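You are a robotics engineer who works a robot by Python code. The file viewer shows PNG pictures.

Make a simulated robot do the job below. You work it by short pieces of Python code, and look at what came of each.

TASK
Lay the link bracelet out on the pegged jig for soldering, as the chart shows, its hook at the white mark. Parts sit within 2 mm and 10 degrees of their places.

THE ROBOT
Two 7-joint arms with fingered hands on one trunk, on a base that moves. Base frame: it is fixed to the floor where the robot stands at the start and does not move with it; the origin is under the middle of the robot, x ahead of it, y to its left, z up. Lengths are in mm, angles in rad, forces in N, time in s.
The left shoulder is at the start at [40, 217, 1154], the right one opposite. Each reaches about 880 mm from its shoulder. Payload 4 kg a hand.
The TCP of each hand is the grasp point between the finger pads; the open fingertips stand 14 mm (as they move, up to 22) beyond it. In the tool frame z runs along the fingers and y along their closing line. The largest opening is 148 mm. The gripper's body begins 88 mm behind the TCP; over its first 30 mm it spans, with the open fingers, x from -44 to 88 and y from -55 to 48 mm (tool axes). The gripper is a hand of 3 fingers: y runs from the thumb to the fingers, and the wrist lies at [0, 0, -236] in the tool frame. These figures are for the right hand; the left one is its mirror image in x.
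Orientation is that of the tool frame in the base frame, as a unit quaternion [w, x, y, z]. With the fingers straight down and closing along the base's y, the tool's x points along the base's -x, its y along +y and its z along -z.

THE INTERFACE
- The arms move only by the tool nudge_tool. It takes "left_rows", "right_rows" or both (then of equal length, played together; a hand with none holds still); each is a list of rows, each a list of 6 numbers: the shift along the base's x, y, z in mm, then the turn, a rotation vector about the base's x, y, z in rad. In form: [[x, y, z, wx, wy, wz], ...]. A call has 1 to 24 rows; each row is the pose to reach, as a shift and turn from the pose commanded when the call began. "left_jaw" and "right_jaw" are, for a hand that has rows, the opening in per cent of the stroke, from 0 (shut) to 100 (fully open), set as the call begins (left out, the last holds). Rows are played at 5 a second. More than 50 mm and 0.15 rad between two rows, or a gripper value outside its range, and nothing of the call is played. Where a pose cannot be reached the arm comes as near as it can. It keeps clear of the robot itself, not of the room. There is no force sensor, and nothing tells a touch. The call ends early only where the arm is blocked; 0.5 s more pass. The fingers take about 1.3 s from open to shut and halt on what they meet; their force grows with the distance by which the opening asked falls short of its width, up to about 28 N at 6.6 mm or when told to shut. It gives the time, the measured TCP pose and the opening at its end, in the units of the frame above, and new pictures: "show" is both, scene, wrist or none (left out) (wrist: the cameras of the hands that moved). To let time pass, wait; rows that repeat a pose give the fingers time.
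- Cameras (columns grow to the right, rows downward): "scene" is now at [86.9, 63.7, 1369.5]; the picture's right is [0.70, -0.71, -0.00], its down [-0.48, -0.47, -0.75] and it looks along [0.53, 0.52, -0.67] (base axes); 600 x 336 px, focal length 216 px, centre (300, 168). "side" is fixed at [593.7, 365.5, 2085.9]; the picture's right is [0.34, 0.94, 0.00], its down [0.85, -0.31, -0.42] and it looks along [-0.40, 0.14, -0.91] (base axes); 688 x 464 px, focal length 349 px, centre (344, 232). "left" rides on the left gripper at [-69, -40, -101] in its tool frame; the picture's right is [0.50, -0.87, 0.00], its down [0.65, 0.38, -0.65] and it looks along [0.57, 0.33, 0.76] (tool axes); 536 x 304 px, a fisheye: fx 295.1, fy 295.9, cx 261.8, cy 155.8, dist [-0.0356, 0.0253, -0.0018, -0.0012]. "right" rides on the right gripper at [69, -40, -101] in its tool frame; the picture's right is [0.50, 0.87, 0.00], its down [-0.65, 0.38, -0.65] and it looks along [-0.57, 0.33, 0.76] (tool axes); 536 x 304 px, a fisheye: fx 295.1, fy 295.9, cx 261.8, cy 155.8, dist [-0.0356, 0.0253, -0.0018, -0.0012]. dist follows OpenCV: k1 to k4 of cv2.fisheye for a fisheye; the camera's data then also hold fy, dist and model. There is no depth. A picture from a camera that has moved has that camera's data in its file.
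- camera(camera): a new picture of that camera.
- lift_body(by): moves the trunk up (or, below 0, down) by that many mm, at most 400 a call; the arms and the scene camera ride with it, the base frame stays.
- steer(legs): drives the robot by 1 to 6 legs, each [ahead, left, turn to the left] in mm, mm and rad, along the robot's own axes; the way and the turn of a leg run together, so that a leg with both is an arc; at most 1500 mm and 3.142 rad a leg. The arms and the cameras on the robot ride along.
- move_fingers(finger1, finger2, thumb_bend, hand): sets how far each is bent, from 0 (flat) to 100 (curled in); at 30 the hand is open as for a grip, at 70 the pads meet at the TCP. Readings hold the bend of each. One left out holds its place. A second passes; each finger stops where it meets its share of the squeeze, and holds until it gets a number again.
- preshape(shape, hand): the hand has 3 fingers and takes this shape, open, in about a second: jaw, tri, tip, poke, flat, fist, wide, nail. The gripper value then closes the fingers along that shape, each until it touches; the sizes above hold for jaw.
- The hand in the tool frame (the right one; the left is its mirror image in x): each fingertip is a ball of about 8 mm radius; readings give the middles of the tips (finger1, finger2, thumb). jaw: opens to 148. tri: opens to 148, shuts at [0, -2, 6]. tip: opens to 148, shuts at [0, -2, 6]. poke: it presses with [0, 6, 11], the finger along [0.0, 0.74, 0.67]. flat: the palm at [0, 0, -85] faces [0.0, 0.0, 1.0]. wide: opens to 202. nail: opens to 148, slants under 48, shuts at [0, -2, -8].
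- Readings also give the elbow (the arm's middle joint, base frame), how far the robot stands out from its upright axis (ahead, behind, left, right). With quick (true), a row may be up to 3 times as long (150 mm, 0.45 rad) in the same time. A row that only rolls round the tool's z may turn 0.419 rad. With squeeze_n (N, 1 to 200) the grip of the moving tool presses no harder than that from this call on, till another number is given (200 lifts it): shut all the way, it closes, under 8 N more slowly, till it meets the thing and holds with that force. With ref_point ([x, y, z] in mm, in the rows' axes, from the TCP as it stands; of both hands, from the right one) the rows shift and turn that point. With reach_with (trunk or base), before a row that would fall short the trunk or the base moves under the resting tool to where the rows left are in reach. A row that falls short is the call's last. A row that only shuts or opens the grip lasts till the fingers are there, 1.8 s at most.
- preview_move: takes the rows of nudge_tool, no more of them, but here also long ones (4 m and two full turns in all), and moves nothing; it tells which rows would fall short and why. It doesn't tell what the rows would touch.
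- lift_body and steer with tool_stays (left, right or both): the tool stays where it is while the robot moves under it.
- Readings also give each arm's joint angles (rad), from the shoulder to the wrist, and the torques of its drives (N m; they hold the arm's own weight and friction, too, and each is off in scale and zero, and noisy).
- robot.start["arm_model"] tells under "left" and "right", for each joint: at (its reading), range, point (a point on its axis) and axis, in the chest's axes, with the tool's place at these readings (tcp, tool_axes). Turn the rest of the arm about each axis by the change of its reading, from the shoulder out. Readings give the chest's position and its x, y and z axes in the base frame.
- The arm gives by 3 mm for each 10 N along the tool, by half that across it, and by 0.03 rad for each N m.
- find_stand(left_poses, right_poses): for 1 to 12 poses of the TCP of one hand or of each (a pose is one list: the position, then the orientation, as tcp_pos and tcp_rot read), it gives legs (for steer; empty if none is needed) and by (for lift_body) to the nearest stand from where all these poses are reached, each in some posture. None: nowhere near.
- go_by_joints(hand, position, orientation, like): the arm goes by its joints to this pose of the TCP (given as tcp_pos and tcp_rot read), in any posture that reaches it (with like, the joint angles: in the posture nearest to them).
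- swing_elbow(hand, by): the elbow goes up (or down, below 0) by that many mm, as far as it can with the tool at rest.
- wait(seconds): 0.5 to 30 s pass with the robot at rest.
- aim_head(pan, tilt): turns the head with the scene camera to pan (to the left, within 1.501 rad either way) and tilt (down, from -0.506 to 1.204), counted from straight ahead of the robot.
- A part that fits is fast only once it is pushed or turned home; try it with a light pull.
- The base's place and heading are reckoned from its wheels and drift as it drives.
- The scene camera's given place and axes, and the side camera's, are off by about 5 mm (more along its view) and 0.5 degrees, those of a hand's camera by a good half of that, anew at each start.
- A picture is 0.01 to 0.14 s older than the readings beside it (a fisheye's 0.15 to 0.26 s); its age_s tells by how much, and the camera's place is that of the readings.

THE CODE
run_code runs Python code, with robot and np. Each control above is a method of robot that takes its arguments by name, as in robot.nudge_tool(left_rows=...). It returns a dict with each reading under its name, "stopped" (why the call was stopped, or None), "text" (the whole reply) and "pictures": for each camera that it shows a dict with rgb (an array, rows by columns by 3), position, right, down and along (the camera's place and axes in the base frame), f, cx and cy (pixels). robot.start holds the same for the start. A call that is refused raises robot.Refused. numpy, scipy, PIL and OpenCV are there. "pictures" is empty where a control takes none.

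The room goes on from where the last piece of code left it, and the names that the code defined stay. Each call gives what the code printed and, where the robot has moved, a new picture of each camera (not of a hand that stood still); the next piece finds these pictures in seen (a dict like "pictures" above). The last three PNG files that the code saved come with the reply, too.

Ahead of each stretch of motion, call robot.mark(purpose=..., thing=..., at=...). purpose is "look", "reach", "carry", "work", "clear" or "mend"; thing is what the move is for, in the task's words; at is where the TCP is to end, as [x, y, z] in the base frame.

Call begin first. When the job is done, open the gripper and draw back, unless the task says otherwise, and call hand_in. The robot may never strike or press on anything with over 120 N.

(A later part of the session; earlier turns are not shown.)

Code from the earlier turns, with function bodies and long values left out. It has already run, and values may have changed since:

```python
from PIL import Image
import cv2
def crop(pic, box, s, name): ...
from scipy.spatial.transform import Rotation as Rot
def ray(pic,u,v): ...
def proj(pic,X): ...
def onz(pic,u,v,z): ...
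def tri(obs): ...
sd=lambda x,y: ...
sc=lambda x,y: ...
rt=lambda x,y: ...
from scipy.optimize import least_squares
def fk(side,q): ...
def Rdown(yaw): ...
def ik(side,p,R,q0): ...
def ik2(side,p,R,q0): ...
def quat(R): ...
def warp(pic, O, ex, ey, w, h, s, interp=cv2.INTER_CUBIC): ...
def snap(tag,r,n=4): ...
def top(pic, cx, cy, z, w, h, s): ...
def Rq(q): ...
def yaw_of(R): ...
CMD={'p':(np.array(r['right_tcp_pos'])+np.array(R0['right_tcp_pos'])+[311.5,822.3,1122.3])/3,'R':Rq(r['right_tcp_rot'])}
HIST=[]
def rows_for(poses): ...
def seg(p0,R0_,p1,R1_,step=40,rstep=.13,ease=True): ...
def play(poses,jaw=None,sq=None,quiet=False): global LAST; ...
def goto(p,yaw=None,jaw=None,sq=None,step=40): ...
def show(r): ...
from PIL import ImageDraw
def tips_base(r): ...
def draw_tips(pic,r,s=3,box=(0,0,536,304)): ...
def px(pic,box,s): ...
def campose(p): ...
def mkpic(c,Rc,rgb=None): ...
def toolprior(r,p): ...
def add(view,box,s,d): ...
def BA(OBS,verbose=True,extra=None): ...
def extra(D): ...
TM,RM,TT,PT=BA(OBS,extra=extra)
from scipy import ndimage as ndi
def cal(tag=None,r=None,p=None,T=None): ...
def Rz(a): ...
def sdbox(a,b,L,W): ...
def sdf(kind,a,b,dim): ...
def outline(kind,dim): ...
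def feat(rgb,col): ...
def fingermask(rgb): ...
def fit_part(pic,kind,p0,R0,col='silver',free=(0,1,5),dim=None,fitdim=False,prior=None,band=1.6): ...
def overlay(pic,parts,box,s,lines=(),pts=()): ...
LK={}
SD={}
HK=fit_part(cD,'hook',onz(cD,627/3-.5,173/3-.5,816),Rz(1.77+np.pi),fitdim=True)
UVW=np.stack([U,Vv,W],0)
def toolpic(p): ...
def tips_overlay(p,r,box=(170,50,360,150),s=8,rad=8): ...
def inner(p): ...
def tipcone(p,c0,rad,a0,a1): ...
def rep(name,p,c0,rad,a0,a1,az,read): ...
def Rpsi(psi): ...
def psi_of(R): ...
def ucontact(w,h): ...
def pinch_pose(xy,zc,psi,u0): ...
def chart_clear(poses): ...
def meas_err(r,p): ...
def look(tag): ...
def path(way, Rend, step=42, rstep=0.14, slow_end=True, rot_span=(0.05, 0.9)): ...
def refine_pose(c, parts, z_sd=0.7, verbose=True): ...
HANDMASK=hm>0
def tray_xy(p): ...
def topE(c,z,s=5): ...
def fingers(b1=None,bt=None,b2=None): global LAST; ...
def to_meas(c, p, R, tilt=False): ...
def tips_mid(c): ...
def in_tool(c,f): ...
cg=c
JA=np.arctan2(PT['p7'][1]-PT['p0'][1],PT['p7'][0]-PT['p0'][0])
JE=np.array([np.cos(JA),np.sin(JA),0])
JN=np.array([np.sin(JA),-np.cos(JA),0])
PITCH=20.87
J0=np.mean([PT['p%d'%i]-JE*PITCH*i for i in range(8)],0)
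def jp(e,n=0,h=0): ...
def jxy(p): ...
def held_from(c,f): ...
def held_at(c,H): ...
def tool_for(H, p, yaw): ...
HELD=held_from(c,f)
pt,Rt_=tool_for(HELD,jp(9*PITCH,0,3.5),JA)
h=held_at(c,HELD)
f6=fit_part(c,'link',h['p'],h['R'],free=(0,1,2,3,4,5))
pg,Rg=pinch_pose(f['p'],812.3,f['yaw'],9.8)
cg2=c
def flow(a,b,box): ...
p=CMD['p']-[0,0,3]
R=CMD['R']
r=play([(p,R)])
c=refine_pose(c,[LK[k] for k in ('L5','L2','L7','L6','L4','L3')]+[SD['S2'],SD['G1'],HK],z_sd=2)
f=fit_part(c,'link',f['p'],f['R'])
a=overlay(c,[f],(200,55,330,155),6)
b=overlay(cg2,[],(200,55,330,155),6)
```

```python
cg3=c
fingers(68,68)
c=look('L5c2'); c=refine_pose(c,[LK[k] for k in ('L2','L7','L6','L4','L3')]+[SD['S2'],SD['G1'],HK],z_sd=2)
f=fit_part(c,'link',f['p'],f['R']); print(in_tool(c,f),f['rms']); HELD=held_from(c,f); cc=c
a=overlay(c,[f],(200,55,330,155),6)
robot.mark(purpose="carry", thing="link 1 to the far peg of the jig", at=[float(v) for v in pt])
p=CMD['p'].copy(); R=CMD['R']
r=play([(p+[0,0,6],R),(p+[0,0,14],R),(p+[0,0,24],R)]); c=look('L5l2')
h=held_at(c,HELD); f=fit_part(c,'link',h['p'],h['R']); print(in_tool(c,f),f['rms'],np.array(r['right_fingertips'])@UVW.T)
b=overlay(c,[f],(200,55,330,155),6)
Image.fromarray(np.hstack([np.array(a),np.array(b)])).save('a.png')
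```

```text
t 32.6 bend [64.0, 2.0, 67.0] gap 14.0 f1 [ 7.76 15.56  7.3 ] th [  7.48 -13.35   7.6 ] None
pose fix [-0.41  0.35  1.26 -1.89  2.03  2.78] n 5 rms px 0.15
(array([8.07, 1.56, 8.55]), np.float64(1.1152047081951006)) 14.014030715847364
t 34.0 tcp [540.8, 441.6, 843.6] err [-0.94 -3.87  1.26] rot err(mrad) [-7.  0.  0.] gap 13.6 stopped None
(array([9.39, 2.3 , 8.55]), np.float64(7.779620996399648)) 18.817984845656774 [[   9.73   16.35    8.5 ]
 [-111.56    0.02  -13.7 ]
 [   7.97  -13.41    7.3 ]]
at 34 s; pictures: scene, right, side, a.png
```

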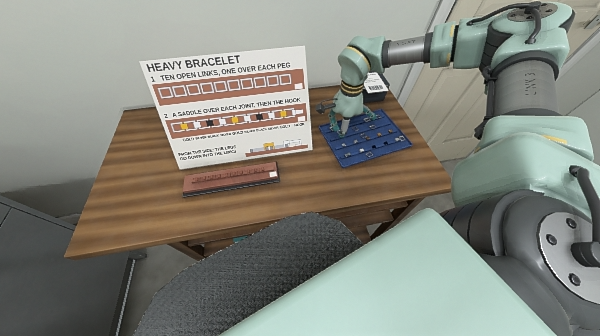

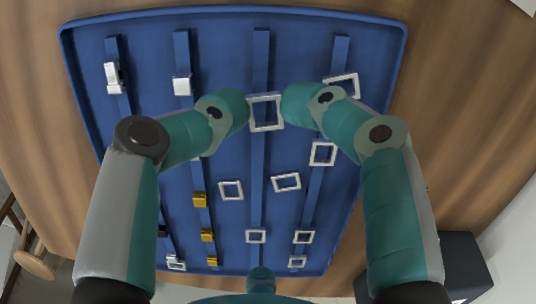

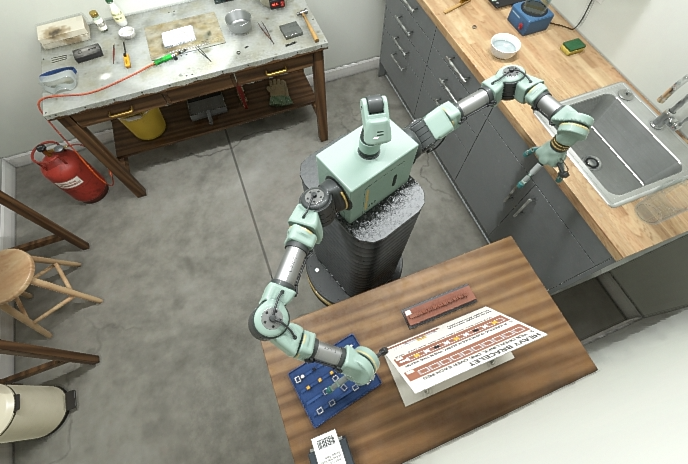

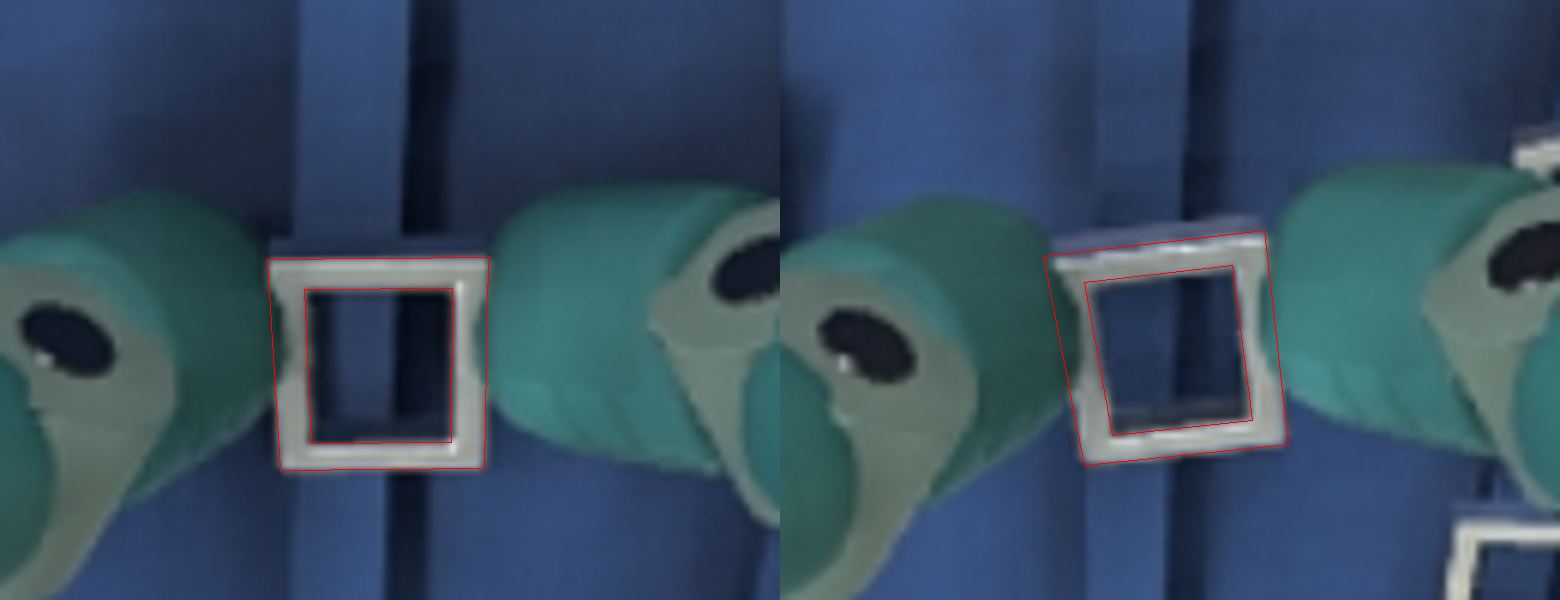

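```python
cl=c
LAST=robot.wait(seconds=1.0); r=LAST; c=look('L5l3')
print('thumb cap',flow(cl,c,(203,102,228,124)),'f1 cap',flow(cl,c,(314,87,338,108)),r['right_bend'],r['right_finger_gap'])
f=fit_part(c,'link',f['p'],f['R']); print(in_tool(c,f),f['rms'],np.array(r['right_fingertips'])@UVW.T)
f6=fit_part(c,'link',f['p'],f['R'],free=(0,1,2,3,4,5)); print(in_tool(c,f6),f6['rms'],np.degrees(Rot.from_matrix(f6['R']@f['R'].T).as_rotvec()))
overlay(c,[f6],(200,65,340,155),10).save('a.png')
```

```text
thumb cap [0.02 0.  ] f1 cap [-0.01  0.01] [63.0, 2.0, 68.0] 13.6
(array([9.45, 2.31, 8.45]), np.float64(7.727654752642299)) 18.7019709427393 [[   9.73   16.35    8.5 ]
 [-111.56    0.02  -13.7 ]
 [   7.97  -13.41    7.3 ]]
(array([8.9 , 2.38, 9.26]), np.float64(7.048596641645338)) 17.790368261452354 [-0.39  2.82 -0.66]
at 35 s; pictures: scene, side, a.png
```

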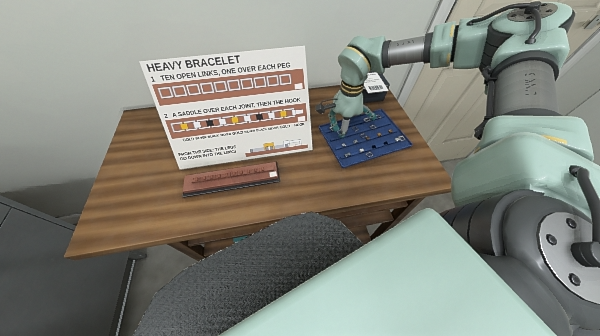

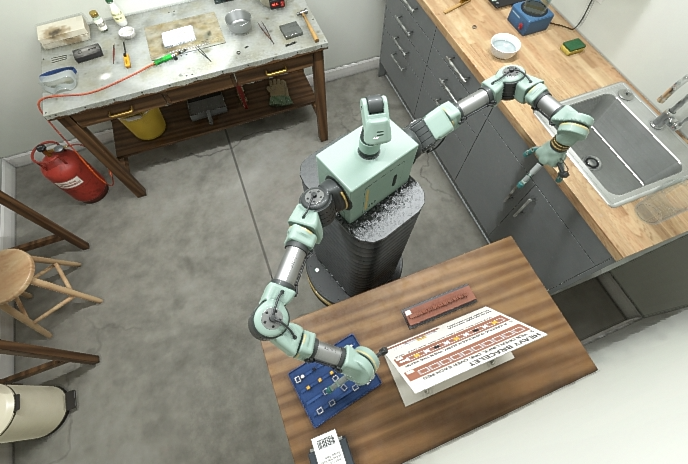

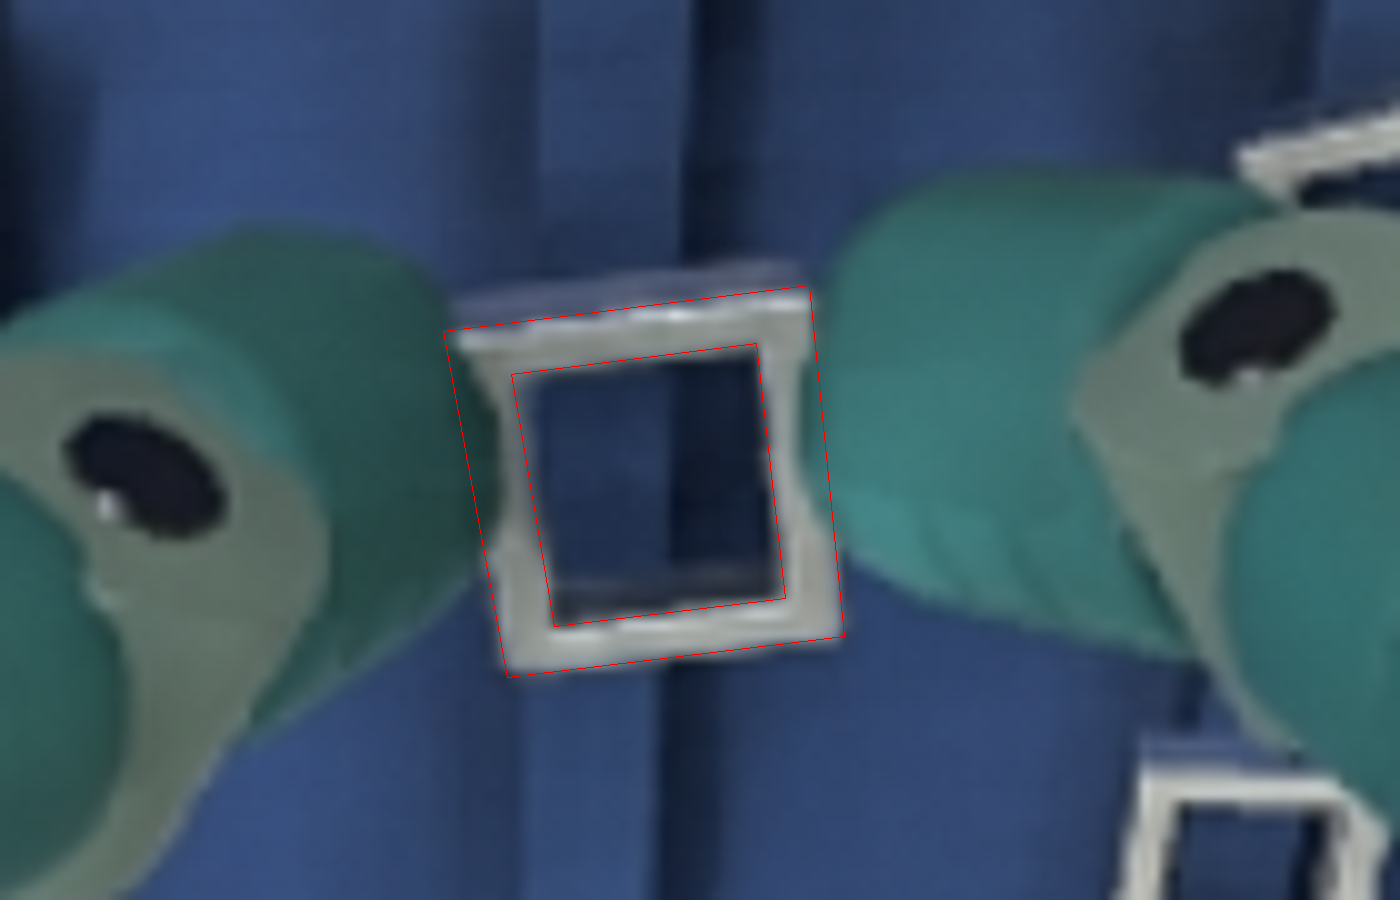

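```python
HELD=held_from(c,f6)
BIAS=np.array([-.7,-2.0,2.0])
pt,Rt_=tool_for(HELD,jp(9*PITCH,0,3.5),JA); print(pt)
ps=path([[520,455,868],[452,505,872],pt+[0,-40,32],pt+[0,0,17]-BIAS],Rt_); print(len(ps),chart_clear(ps))
r=play(ps); c=look('J9h'); print(r['right_joint angles'])
h=held_at(c,HELD); f=fit_part(c,'link',h['p'],h['R']); print(in_tool(c,f),f['rms'],jxy(f['p']))
def jig_lines():
    L=[np.array([jp(e,n,-8.4) for e,n in ((-39.5,-27.5),(-39.5,27.5),(229,27.5),(229,-27.5),(-39.5,-27.5))])]
    L=[np.vstack([np.linspace(L[0][i],L[0][i+1],20) for i in range(4)])]
    for i in range(10): L.append(np.array([jp(i*PITCH+a,b,5.5) for a,b in ((-2.4,-3.8),(-2.4,3.8),(2.4,3.8),(2.4,-3.8),(-2.4,-3.8))]))
    for n in (-5.85,5.85): L.append(np.array([jp(e,n,0) for e in np.linspace(-31,199,30)]))
    return L
overlay(c,[f],(170,10,360,170),7,lines=jig_lines()).save('a.png'); crop(c,(170,10,360,170),7,'b.png')
```

```text
[426.06 888.51 835.36]
14 23.82767438263855
t 38.3 tcp [425.3, 888.6, 852.7] err [-1.46 -1.91  2.34] rot err(mrad) [-5.  2.  2.] gap 13.5 stopped None
[1.621, 0.005, -1.871, 1.325, -1.897, 1.541, -1.339]
(array([8.63, 2.53, 9.26]), np.float64(7.466277920505874)) 21.386336075435764 [187.87  -0.42  20.63]
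at 38 s; pictures: scene, right, side, a.png, b.png
```

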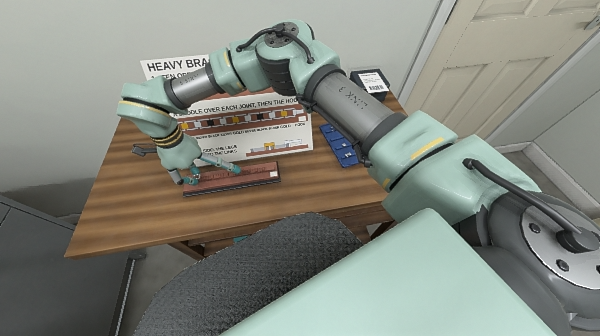

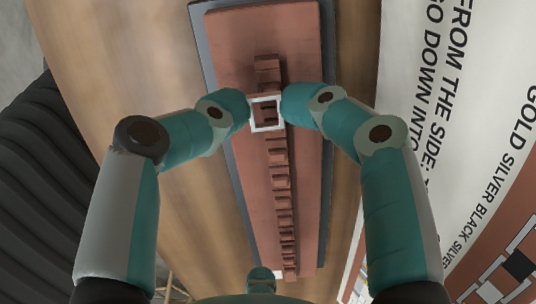

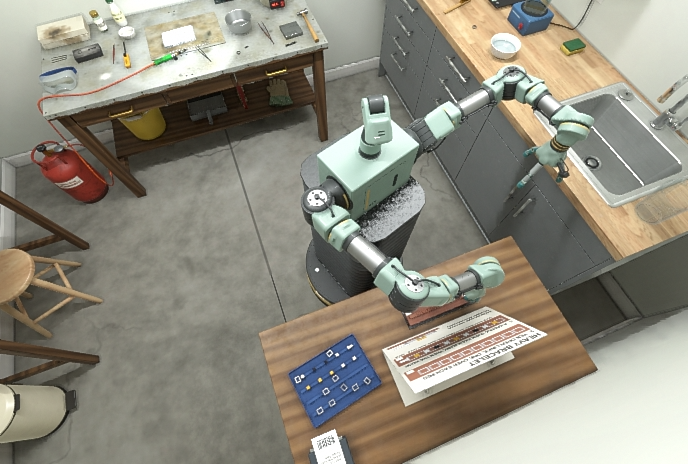

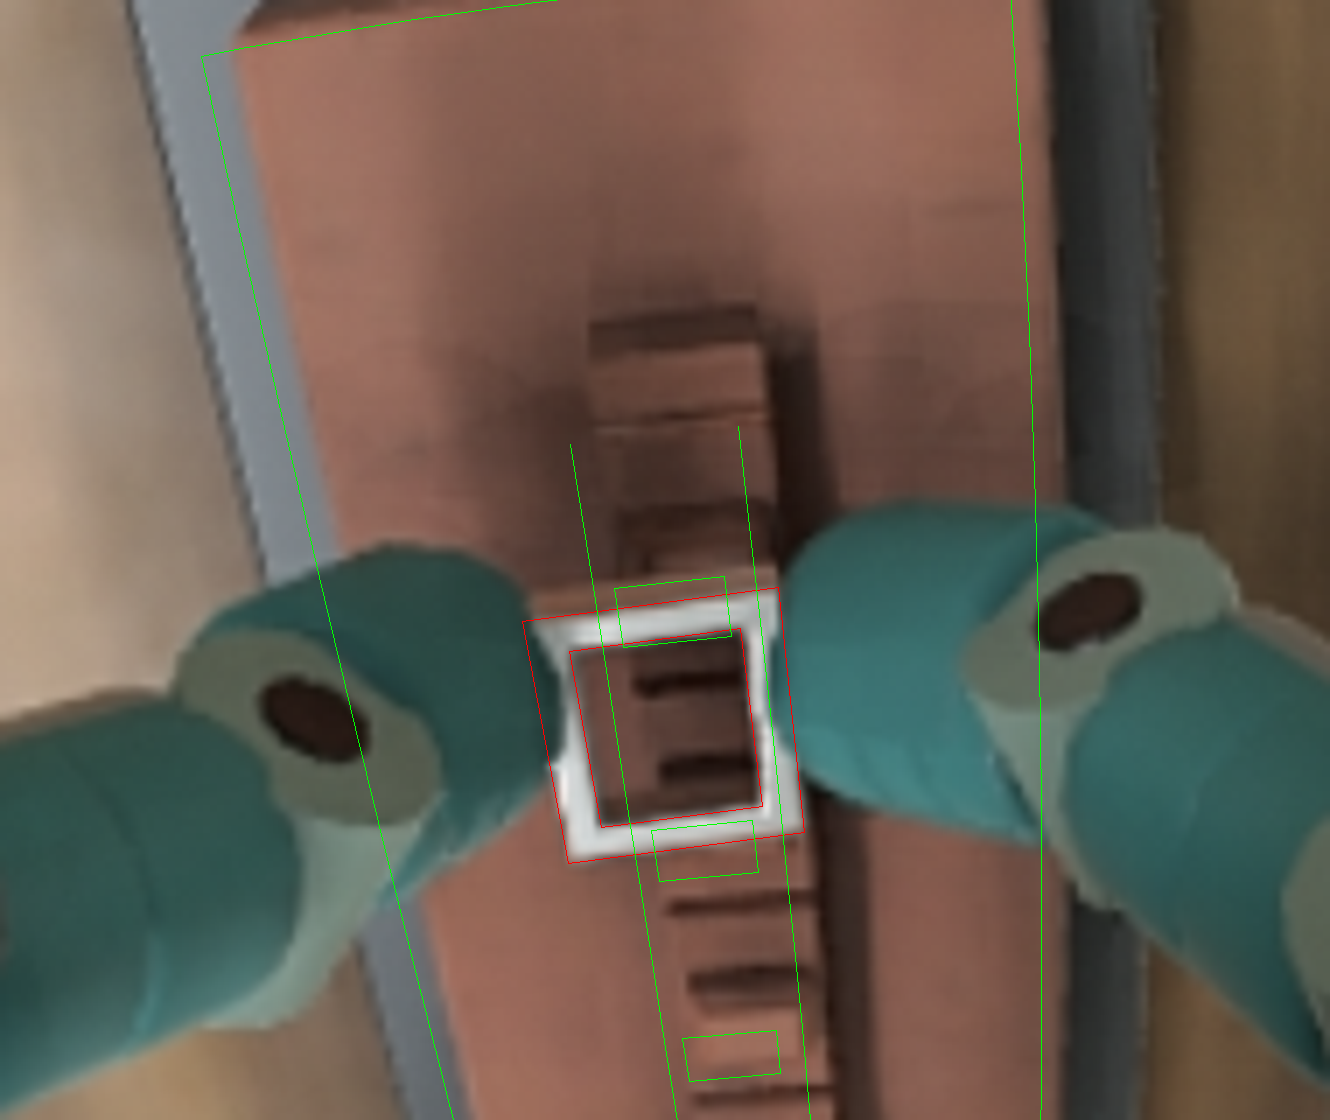

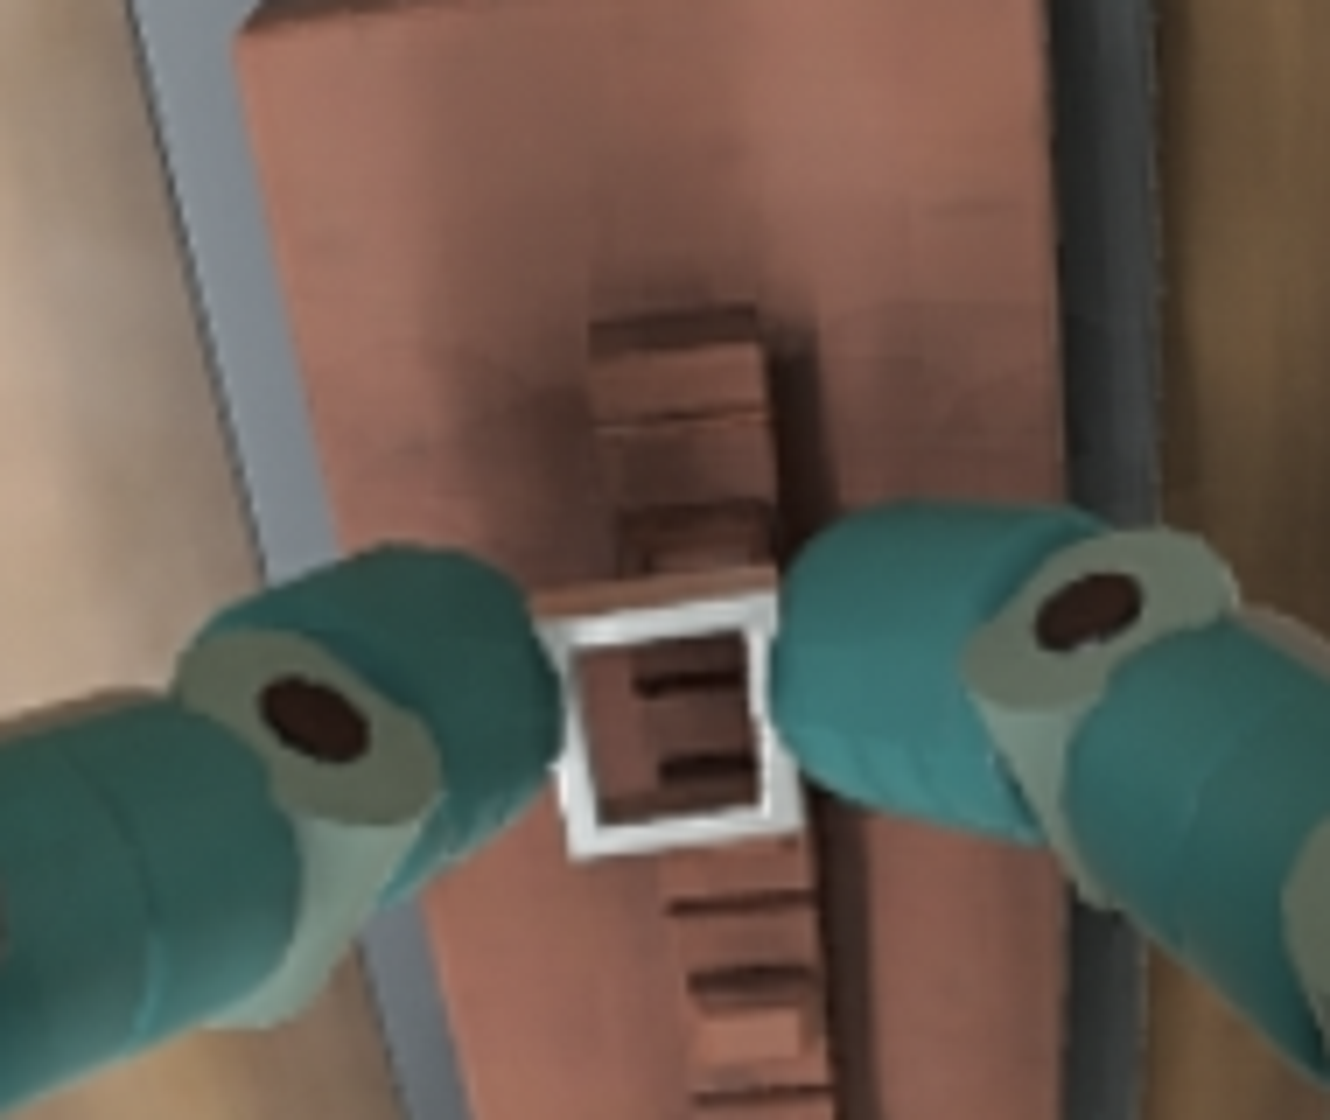

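```python
cJ=c
def samp(img,uv): return ndi.map_coordinates(img,[uv[:,1],uv[:,0]],order=3,mode='nearest',prefilter=True)
def occl(c,extra=None):
    m=fingermask(c['rgb'])
    if c.get('tag') not in ('A',): m=m|HANDMASK
    if extra is not None: m=m|extra
    return ndi.binary_dilation(m,iterations=2)
def inside(uv,m):
    ok=(uv[:,0]>1)&(uv[:,0]<534)&(uv[:,1]>1)&(uv[:,1]<302)
    return ok.all() and not m[np.round(uv[:,1]).astype(int),np.round(uv[:,0]).astype(int)].any()
JM=dict(pitch=20.87,er=.4,hr=.9,bw=27.5,bz=-8.4,ep=3.5,hp=1.0)
def partmask(c,parts,grow=1.0,depth=4):
    m=np.zeros((304,536),np.uint8)
    for q in parts:
        o=outline('saddle',np.array(q['dim'][:2])+2*grow)[0][:4]; X=np.vstack([o,o-[0,0,depth]])@q['R'].T+q['p']
        cv2.fillConvexPoly(m,cv2.convexHull(np.round(proj(c,X)).astype(np.int32)),1)
    return m>0
def jig_obs(c,parts=(),win=2.5):
    x=c['rgb'].astype(float); red=x[...,0]-x[...,2]*.9; lum=np.log(x[...,0]+10); m=occl(c,partmask(c,parts)); O=[]
    cam=jxy(c['position'])
    for sg in (-1,1):
        if sg*cam[1]>JM['bw']-1: continue
        for e in np.arange(-34,226,6.):
            t=np.arange(-win-1,win+1.01,.1); uv=proj(c,[jp(e,sg*(JM['bw']+a),JM['bz']) for a in t])
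            if not inside(uv,m) or np.linalg.norm(jp(e)-c['position'])>270: continue
            y=np.mean([samp(x[...,0],proj(c,[jp(e+de,sg*(JM['bw']+a),JM['bz']) for a in t])) for de in (-2,-1,0,1,2)],0)
            yr=samp(red,uv)
            if yr[:8].mean()-yr[-8:].mean()<25: continue
            if y[:8].mean()-y[-8:].mean()<40: y=np.mean([samp(red,proj(c,[jp(e+de,sg*(JM['bw']+a),JM['bz']) for a in t])) for de in (-2,-1,0,1,2)],0)
            g=-np.gradient(ndi.gaussian_filter1d(y,3)); i=8+np.argmax(g[8:-8]); w=np.clip(g[max(i-8,0):i+9]-g[i]*.4,0,None); a=(t[max(i-8,0):i+9]*w).sum()/w.sum()
            O.append(('side',sg,proj(c,jp(e,sg*(JM['bw']+a),JM['bz']))[0]))
    for kind,ks in (('rib',np.arange(.5,9.6)),('peg',np.arange(10.))):
        for k in ks:
            sg=np.sign(cam[0]-k*PITCH); e0=k*JM['pitch']+sg*JM['e'+kind[0]]; h=JM['h'+kind[0]]
            ang=np.degrees(np.arctan2(abs(cam[0]-e0),cam[2]))
            if ang<14 or ang>58: continue
            t=np.arange(-win,win+.01,.1)*(1 if ang<45 else 1.3); uv=[proj(c,[jp(e0+a,n,h) for a in t]) for n in np.linspace(-3.2,3.2,9)]
            if not inside(np.vstack(uv),m): continue
            y=ndi.gaussian_filter1d(np.mean([samp(lum,q) for q in uv],0),2); i=np.argmin(y)
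            if i<3 or i>len(t)-4 or min(y[:i].max(),y[i:].max())-y[i]<.08: continue
            a=t[i]+(t[1]-t[0])*.5*(y[i-1]-y[i+1])/(y[i-1]-2*y[i]+y[i+1])
            O.append((kind,(k,sg),proj(c,jp(e0+a,0,h))[0]))
    return O
def jig_res(c,O,M):
    out=[]
    for kind,k,uv in O:
        o,d=ray(c,*uv)
        if kind=='side':
            X=o+d*(J0[2]+M['bz']-o[2])/d[2]; out.append(((X-J0)@JN-k*M['bw'])/(np.linalg.norm(X-o)/295)/.45)
        elif kind in('rib','peg'):
            X=o+d*(J0[2]+M['h'+kind[0]]-o[2])/d[2]; out.append(((X-J0)@JE-k[0]*M['pitch']-k[1]*M['e'+kind[0]])*abs(d[2])/(np.linalg.norm(X-o)/295)/.25)
        else: out+=list((proj(c,k)[0]-uv)/.25)
    return np.array(out)
def moved(c,x):
    t,R=c['T']; d=dict(c); d.update(cal(p=c,T=(t+x[:3],Rot.from_rotvec(x[3:]/1000).as_matrix()@R))); return d
def jig_pose(c,parts=(),known=(),verbose=True):
    c0=c; x=np.zeros(6)
    for win in (3.2,2.0):
        O=jig_obs(c,parts,win)
        for q in known:
            cu=proj(c,q['p']+outline(q['kind'],q['dim'])[0][:4]@q['R'].T)
            if inside(cu,occl(c,partmask(c,[z for z in parts if z is parts[0]],0))):
                f=fit_part(c,q['kind'],q['p'],q['R'],free=(0,1))
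                if f['rms']<28: O.append(('pt',q['p'],proj(c,f['p'])[0]))
        s=least_squares(lambda x:np.r_[jig_res(moved(c0,x),O,JM),x/[1.5,1.5,1.0,3.5,3.5,3.5]],x,loss='soft_l1'); x=s.x; c=moved(c0,x)
        if parts and 'held' in parts[0]: parts=[held_at(c,parts[0]['held'])|{'held':parts[0]['held']}]+list(parts[1:])
    sd=np.sqrt(np.diag(np.linalg.inv(s.jac.T@s.jac)))
    if verbose: print('jig fix',x,'sd',sd[:3],{k:sum(o[0]==k for o in O) for k in ('side','rib','peg','pt')},'rms',round(float(np.sqrt(np.mean(s.fun[:-6]**2))),2))
    c['O']=O; return c
cA=cal('A'); cA['tag']='A'; cB=cal('B')
hp=lambda c:held_at(c,HELD)|{'held':HELD}
CS=[jig_pose(cA),jig_pose(cB),jig_pose(cJ,[hp(cJ)])]
keys=list(JM); M0=np.array([JM[k] for k in keys])
def fj(x):
    M=dict(zip(keys,M0+x[:7])); out=[x[:7]/[.03,.5,1,.3,.3,1,1]]
    for i,(c,c0) in enumerate(zip(CS,(cA,cB,cJ))):
        d=x[7+6*i:13+6*i]; out+=[jig_res(moved(c0,d),c['O'],M),d/[1.5,1.5,1,3.5,3.5,3.5]]
    return np.concatenate(out)
s=least_squares(fj,np.zeros(25),loss='soft_l1'); print(dict(zip(keys,(M0+s.x[:7]).round(2))),np.sqrt(np.diag(np.linalg.inv(s.jac.T@s.jac)))[:7]); print(s.x[7:].reshape(3,6))
JM.update(zip(keys,M0+s.x[:7])); PITCH=JM['pitch']
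c=jig_pose(cJ,[hp(cJ)]); print(jig_res(c,c['O'],JM).round(1))
im=overlay(c,[held_at(c,HELD)],(170,0,360,230),6,lines=jig_lines()); d=ImageDraw.Draw(im)
for o in c['O']:
    u,v=(o[2]+.5-[170,0])*6; d.ellipse([u-3,v-3,u+3,v+3],fill=(255,255,0))
im.save('a.png')
```

```text
jig fix [-0.3  -0.43  0.18 -2.74 -0.52  2.28] sd [0.41 0.52 0.51] {'side': 33, 'rib': 4, 'peg': 3, 'pt': 0} rms 0.66
jig fix [ -0.15  -1.     1.53 -12.54  -0.67  -1.91] sd [0.28 0.27 0.51] {'side': 41, 'rib': 8, 'peg': 8, 'pt': 0} rms 1.66
jig fix [-1.95 -1.69 -0.18  7.28  0.88  2.12] sd [0.17 0.22 0.26] {'side': 53, 'rib': 7, 'peg': 5, 'pt': 0} rms 0.83
{'pitch': np.float64(20.89), 'er': np.float64(0.52), 'hr': np.float64(1.75), 'bw': np.float64(27.28), 'bz': np.float64(-8.4), 'ep': np.float64(3.61), 'hp': np.float64(1.97)} [0.04 0.43 0.63 0.11 0.3  0.46 0.65]
[[-0.11  0.1  -0.81 -0.87  0.22  1.65]
 [-0.07 -0.1   0.06 -3.21 -0.23 -1.17]
 [-1.97 -2.63 -1.1   0.01  0.26  2.51]]
jig fix [-1.97 -2.61 -1.06  0.24  0.28  2.41] sd [0.16 0.16 0.23] {'side': 55, 'rib': 7, 'peg': 5, 'pt': 0} rms 0.43
[ 0.2 -0.   0.3  0.4 -0.  -0.2 -0.1  0.2  0.   0.1  0.2 -0.3 -0.1 -0.1  0.  -0.  -0.  -0.  -0.3 -0.1 -0.3 -0.  -0.1 -0.2 -0.2 -0.   0.  -0.1 -0.3 -0.4 -0.3
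 -0.3 -0.5 -0.3 -0.6 -0.3  0.4  0.9  0.7  0.2  0.4  0.1 -0.2 -0.2 -0.5 -0.4  0.1  1.1  0.7  1.1  0.7  0.  -0.3 -0.3 -0.2 -0.  -0.8  0.9 -0.1  0.8 -1.1 -0.1
 -1.1  0.   0.3  0.4  0.4]
at 38 s; pictures: a.png
```

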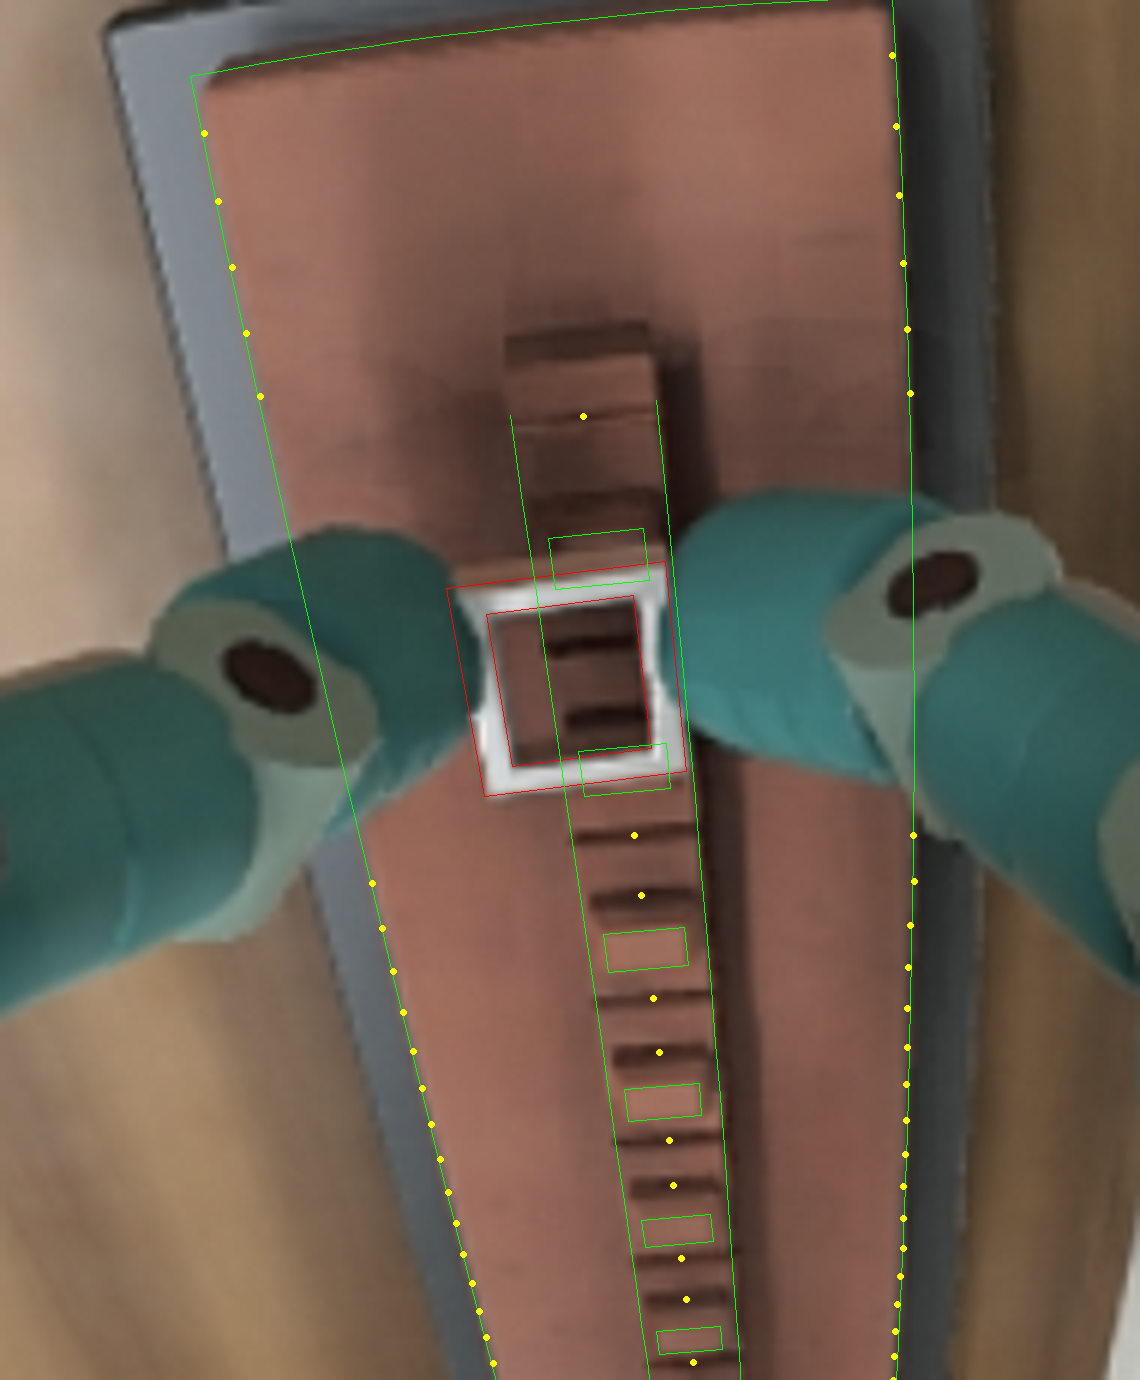

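```python
PLACED={}
def jlook(tag,refit=True,known=True):
    global HELD
    c=look(tag)
    if refit and HELD is not None:
        h=held_at(c,HELD); f=fit_part(c,h['kind'],h['p'],h['R'],col=h.get('col','silver')); f['col']=h.get('col','silver')
        HELD=held_from(c,f)
    # start from the last known offset between command and true pose
    t,R=c['T']; c.update(cal(p=c,T=(CMD['p']+JB[0],R)))
    parts=([hp(c)] if HELD is not None else [])+list(PLACED.values())
    c=jig_pose(c,parts,known=[q for q in PLACED.values() if q['kind']=='link'] if known else [])
    JB[0]=c['T'][0]-CMD['p']
    if HELD is not None:
        h=held_at(c,HELD); print('held uvw',UVW@HELD['p'],'rms',round(HELD['rms'],1),'| on jig e,n,h',jxy(h['p']),'yaw',round(dyaw(h),1),'| true-cmd',JB[0])
    return c
def dyaw(h): return (np.degrees(np.arctan2(h['R'][1,0],h['R'][0,0])-JA)+90)%180-90
def aim(c,e,h,n=0):
    # commanded pose that puts the held part's top at (e,n,h), along the jig
    q=held_at(c,HELD); t,R=c['T']; dR=Rz(-np.radians(dyaw(q)))
    tn=jp(e,n,h)-dR@(q['p']-t)
    return c['cmd'][0]+tn-t, dR@c['cmd'][1]
JB=[c['T'][0]-CMD['p']]; print(JB)
h=held_at(c,HELD); HELD=held_from(c,fit_part(c,'link',h['p'],h['R'])); h=held_at(c,HELD); print(jxy(h['p']),dyaw(h),UVW@HELD['p'])
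p,R=aim(c,9*PITCH,3.5+4.5); print(p-CMD['p'])
r=play([(p+[0,0,8],R),(p+[0,0,3],R),(p,R)]); c=jlook('J9a')
def jshow(c,name='a.png',box=(205,55,325,165),s=10,extra=()):
    parts=([held_at(c,HELD)] if HELD is not None else [])+list(extra)
    L=[np.array([jp((k+.5)*PITCH,n,3.5) for n in (-8,8)]) for k in range(10)]
    overlay(c,parts,box,s,lines=L).save(name)
jshow(c)
```

```text
[array([-3.19, -4.25,  1.12])]
[185.33  -2.48  19.57] 0.5593552404931188 [8.63 2.53 9.26]
[  2.32   2.79 -11.57]
t 39.2 tcp [427.8, 894.2, 840.1] err [-1.28  0.9   1.32] rot err(mrad) [-7.  1.  1.] gap 13.4 stopped None
jig fix [ 0.69  0.94  0.47  1.06 -0.04  2.26] sd [0.12 0.21 0.23] {'side': 52, 'rib': 5, 'peg': 4, 'pt': 0} rms 0.3
held uvw [8.66 2.52 9.26] rms 22.0 | on jig e,n,h [188.98   0.7    8.47] yaw 0.1 | true-cmd [-2.5  -3.31  1.59]
at 39 s; pictures: scene, right, side, a.png
```

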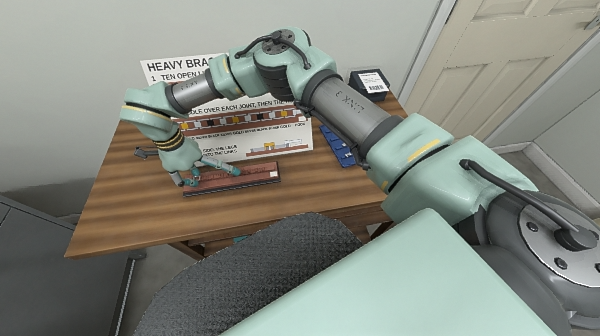

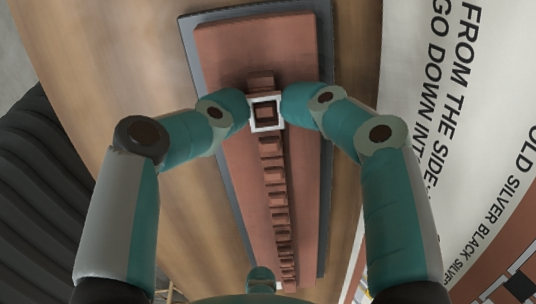

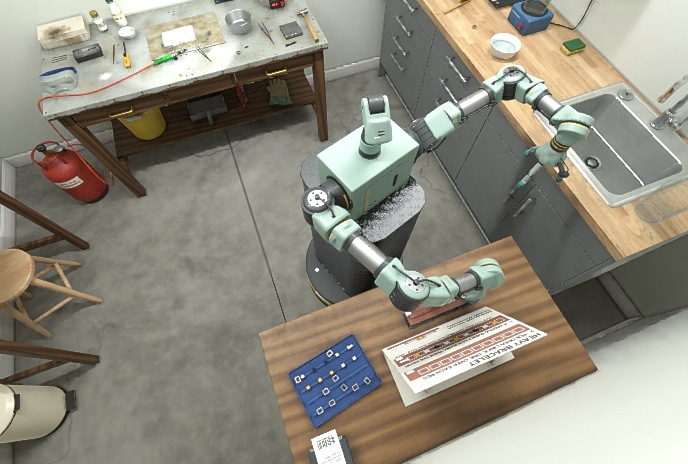

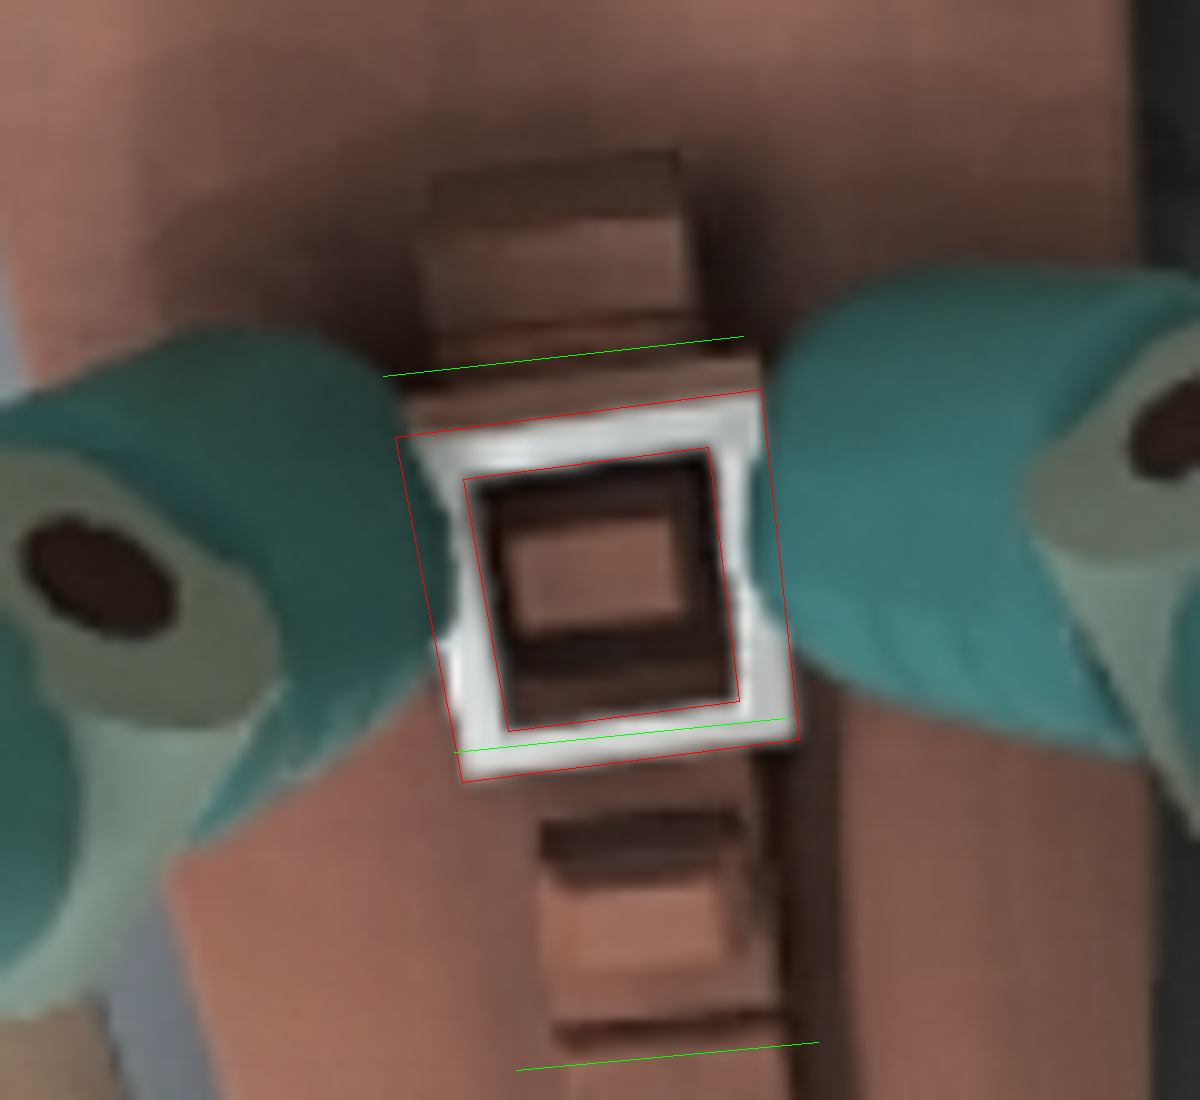

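```python
p,R=aim(c,9*PITCH,3.5); print(p-CMD['p'])
r=play([(p+[0,0,4],R),(p+[0,0,2],R),(p,R)]); c=jlook('J9b'); jshow(c)
```

```text
[-0.69 -0.96 -4.97]
t 40.5 tcp [428.1, 891.5, 838.2] err [-0.3  -0.84  4.39] rot err(mrad) [-2. -1. -3.] gap 12.9 stopped None
jig fix [ 0.48 -0.5   1.2  -1.04 -0.18  5.36] sd [0.11 0.19 0.21] {'side': 51, 'rib': 4, 'peg': 5, 'pt': 0} rms 0.25
held uvw [8.66 2.22 9.26] rms 26.7 | on jig e,n,h [187.56   0.23   4.73] yaw -0.4 | true-cmd [-2.02 -3.81  2.79]
at 40 s; pictures: scene, side, a.png
```

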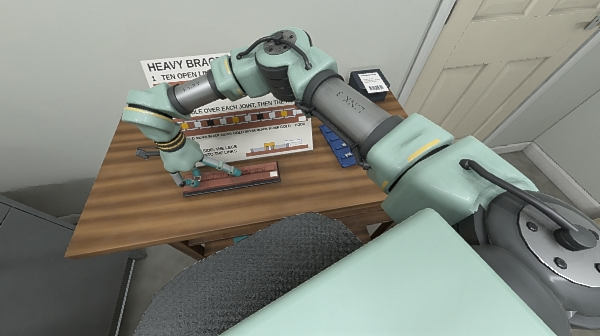

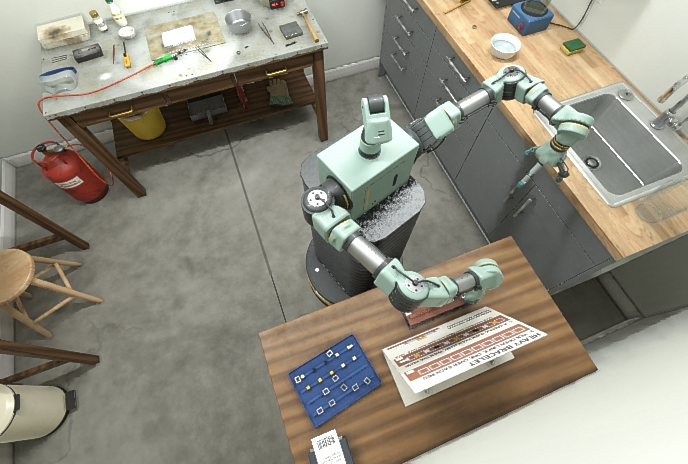

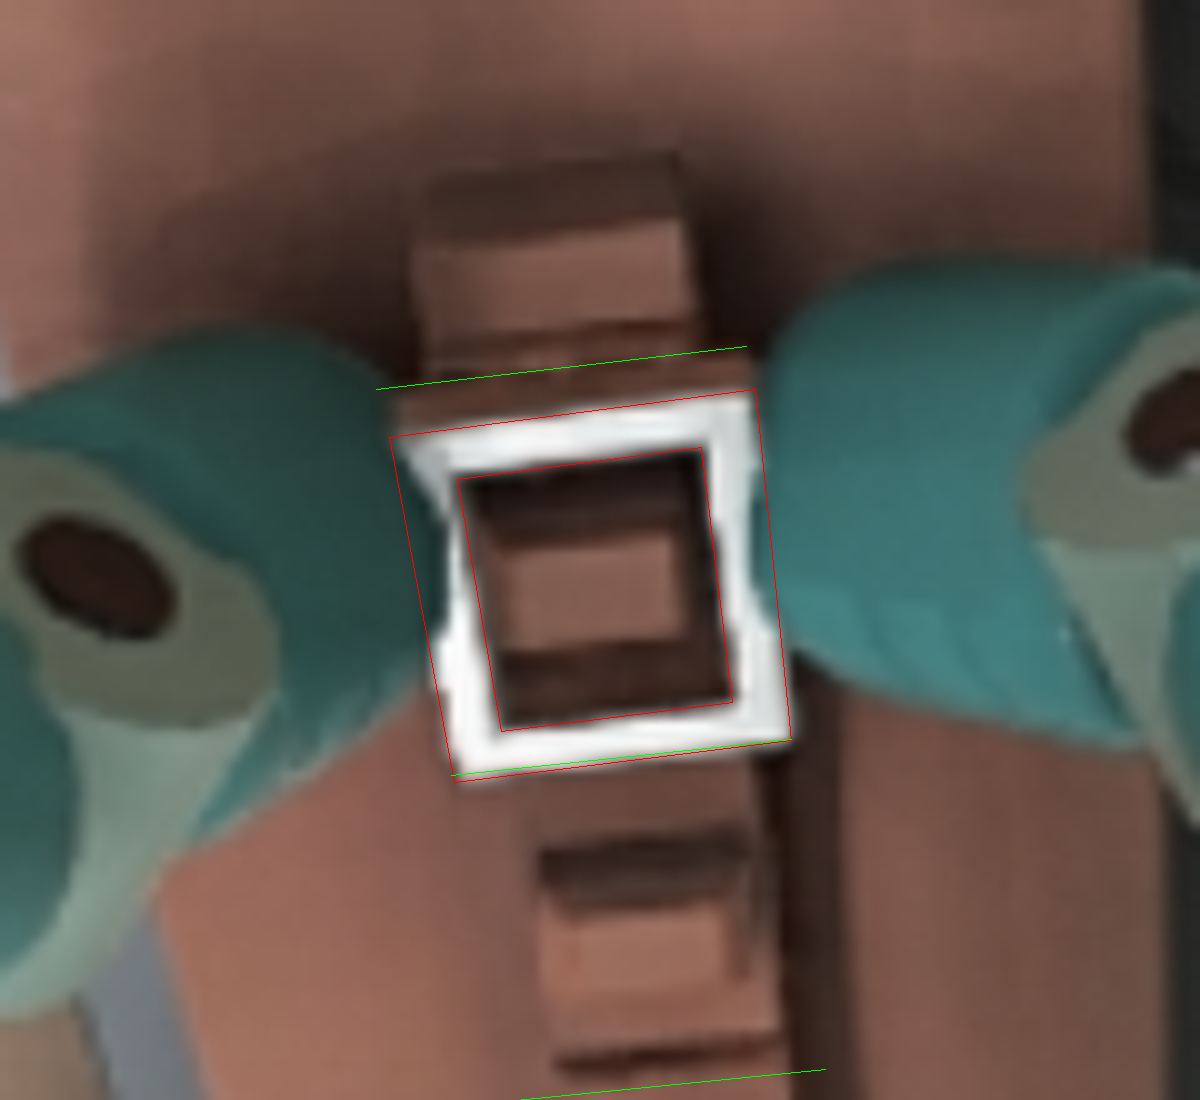

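```python
pre=held_at(c,HELD); cpre=c
robot.mark(purpose="clear", thing="link 1 on the far peg", at=[float(v) for v in c['T'][0]+[0,0,30]])
fingers(62.5,62.5); HELD=None
PLACED['L9']=dict(pre)
c=jlook('J9c',known=False)
f=fit_part(c,'link',jp(9*PITCH,0,4.3),Rz(JA)); print(jxy(f['p']),dyaw(f),f['rms'])
f6=fit_part(c,'link',f['p'],f['R'],free=(0,1,2,3,4,5)); print(jxy(f6['p']),f6['R'][:,2],f6['rms'])
jshow(c,extra=[f])
```

```text
t 41.9 bend [64.0, 2.0, 62.0] gap 22.0 f1 [10.04 15.61  6.9 ] th [ 12.28 -21.66   6.4 ] None
jig fix [ 0.16 -0.02 -1.03 -0.8  -0.11  1.75] sd [0.11 0.18 0.2 ] {'side': 54, 'rib': 4, 'peg': 5, 'pt': 0} rms 0.3
[187.32  -0.43   4.3 ] 0.22419735692950837 24.961604690716513
[188.43  -0.21   6.03] [ 0.03 -0.    1.  ] 21.870964730547506
at 42 s; pictures: scene, right, side, a.png
```

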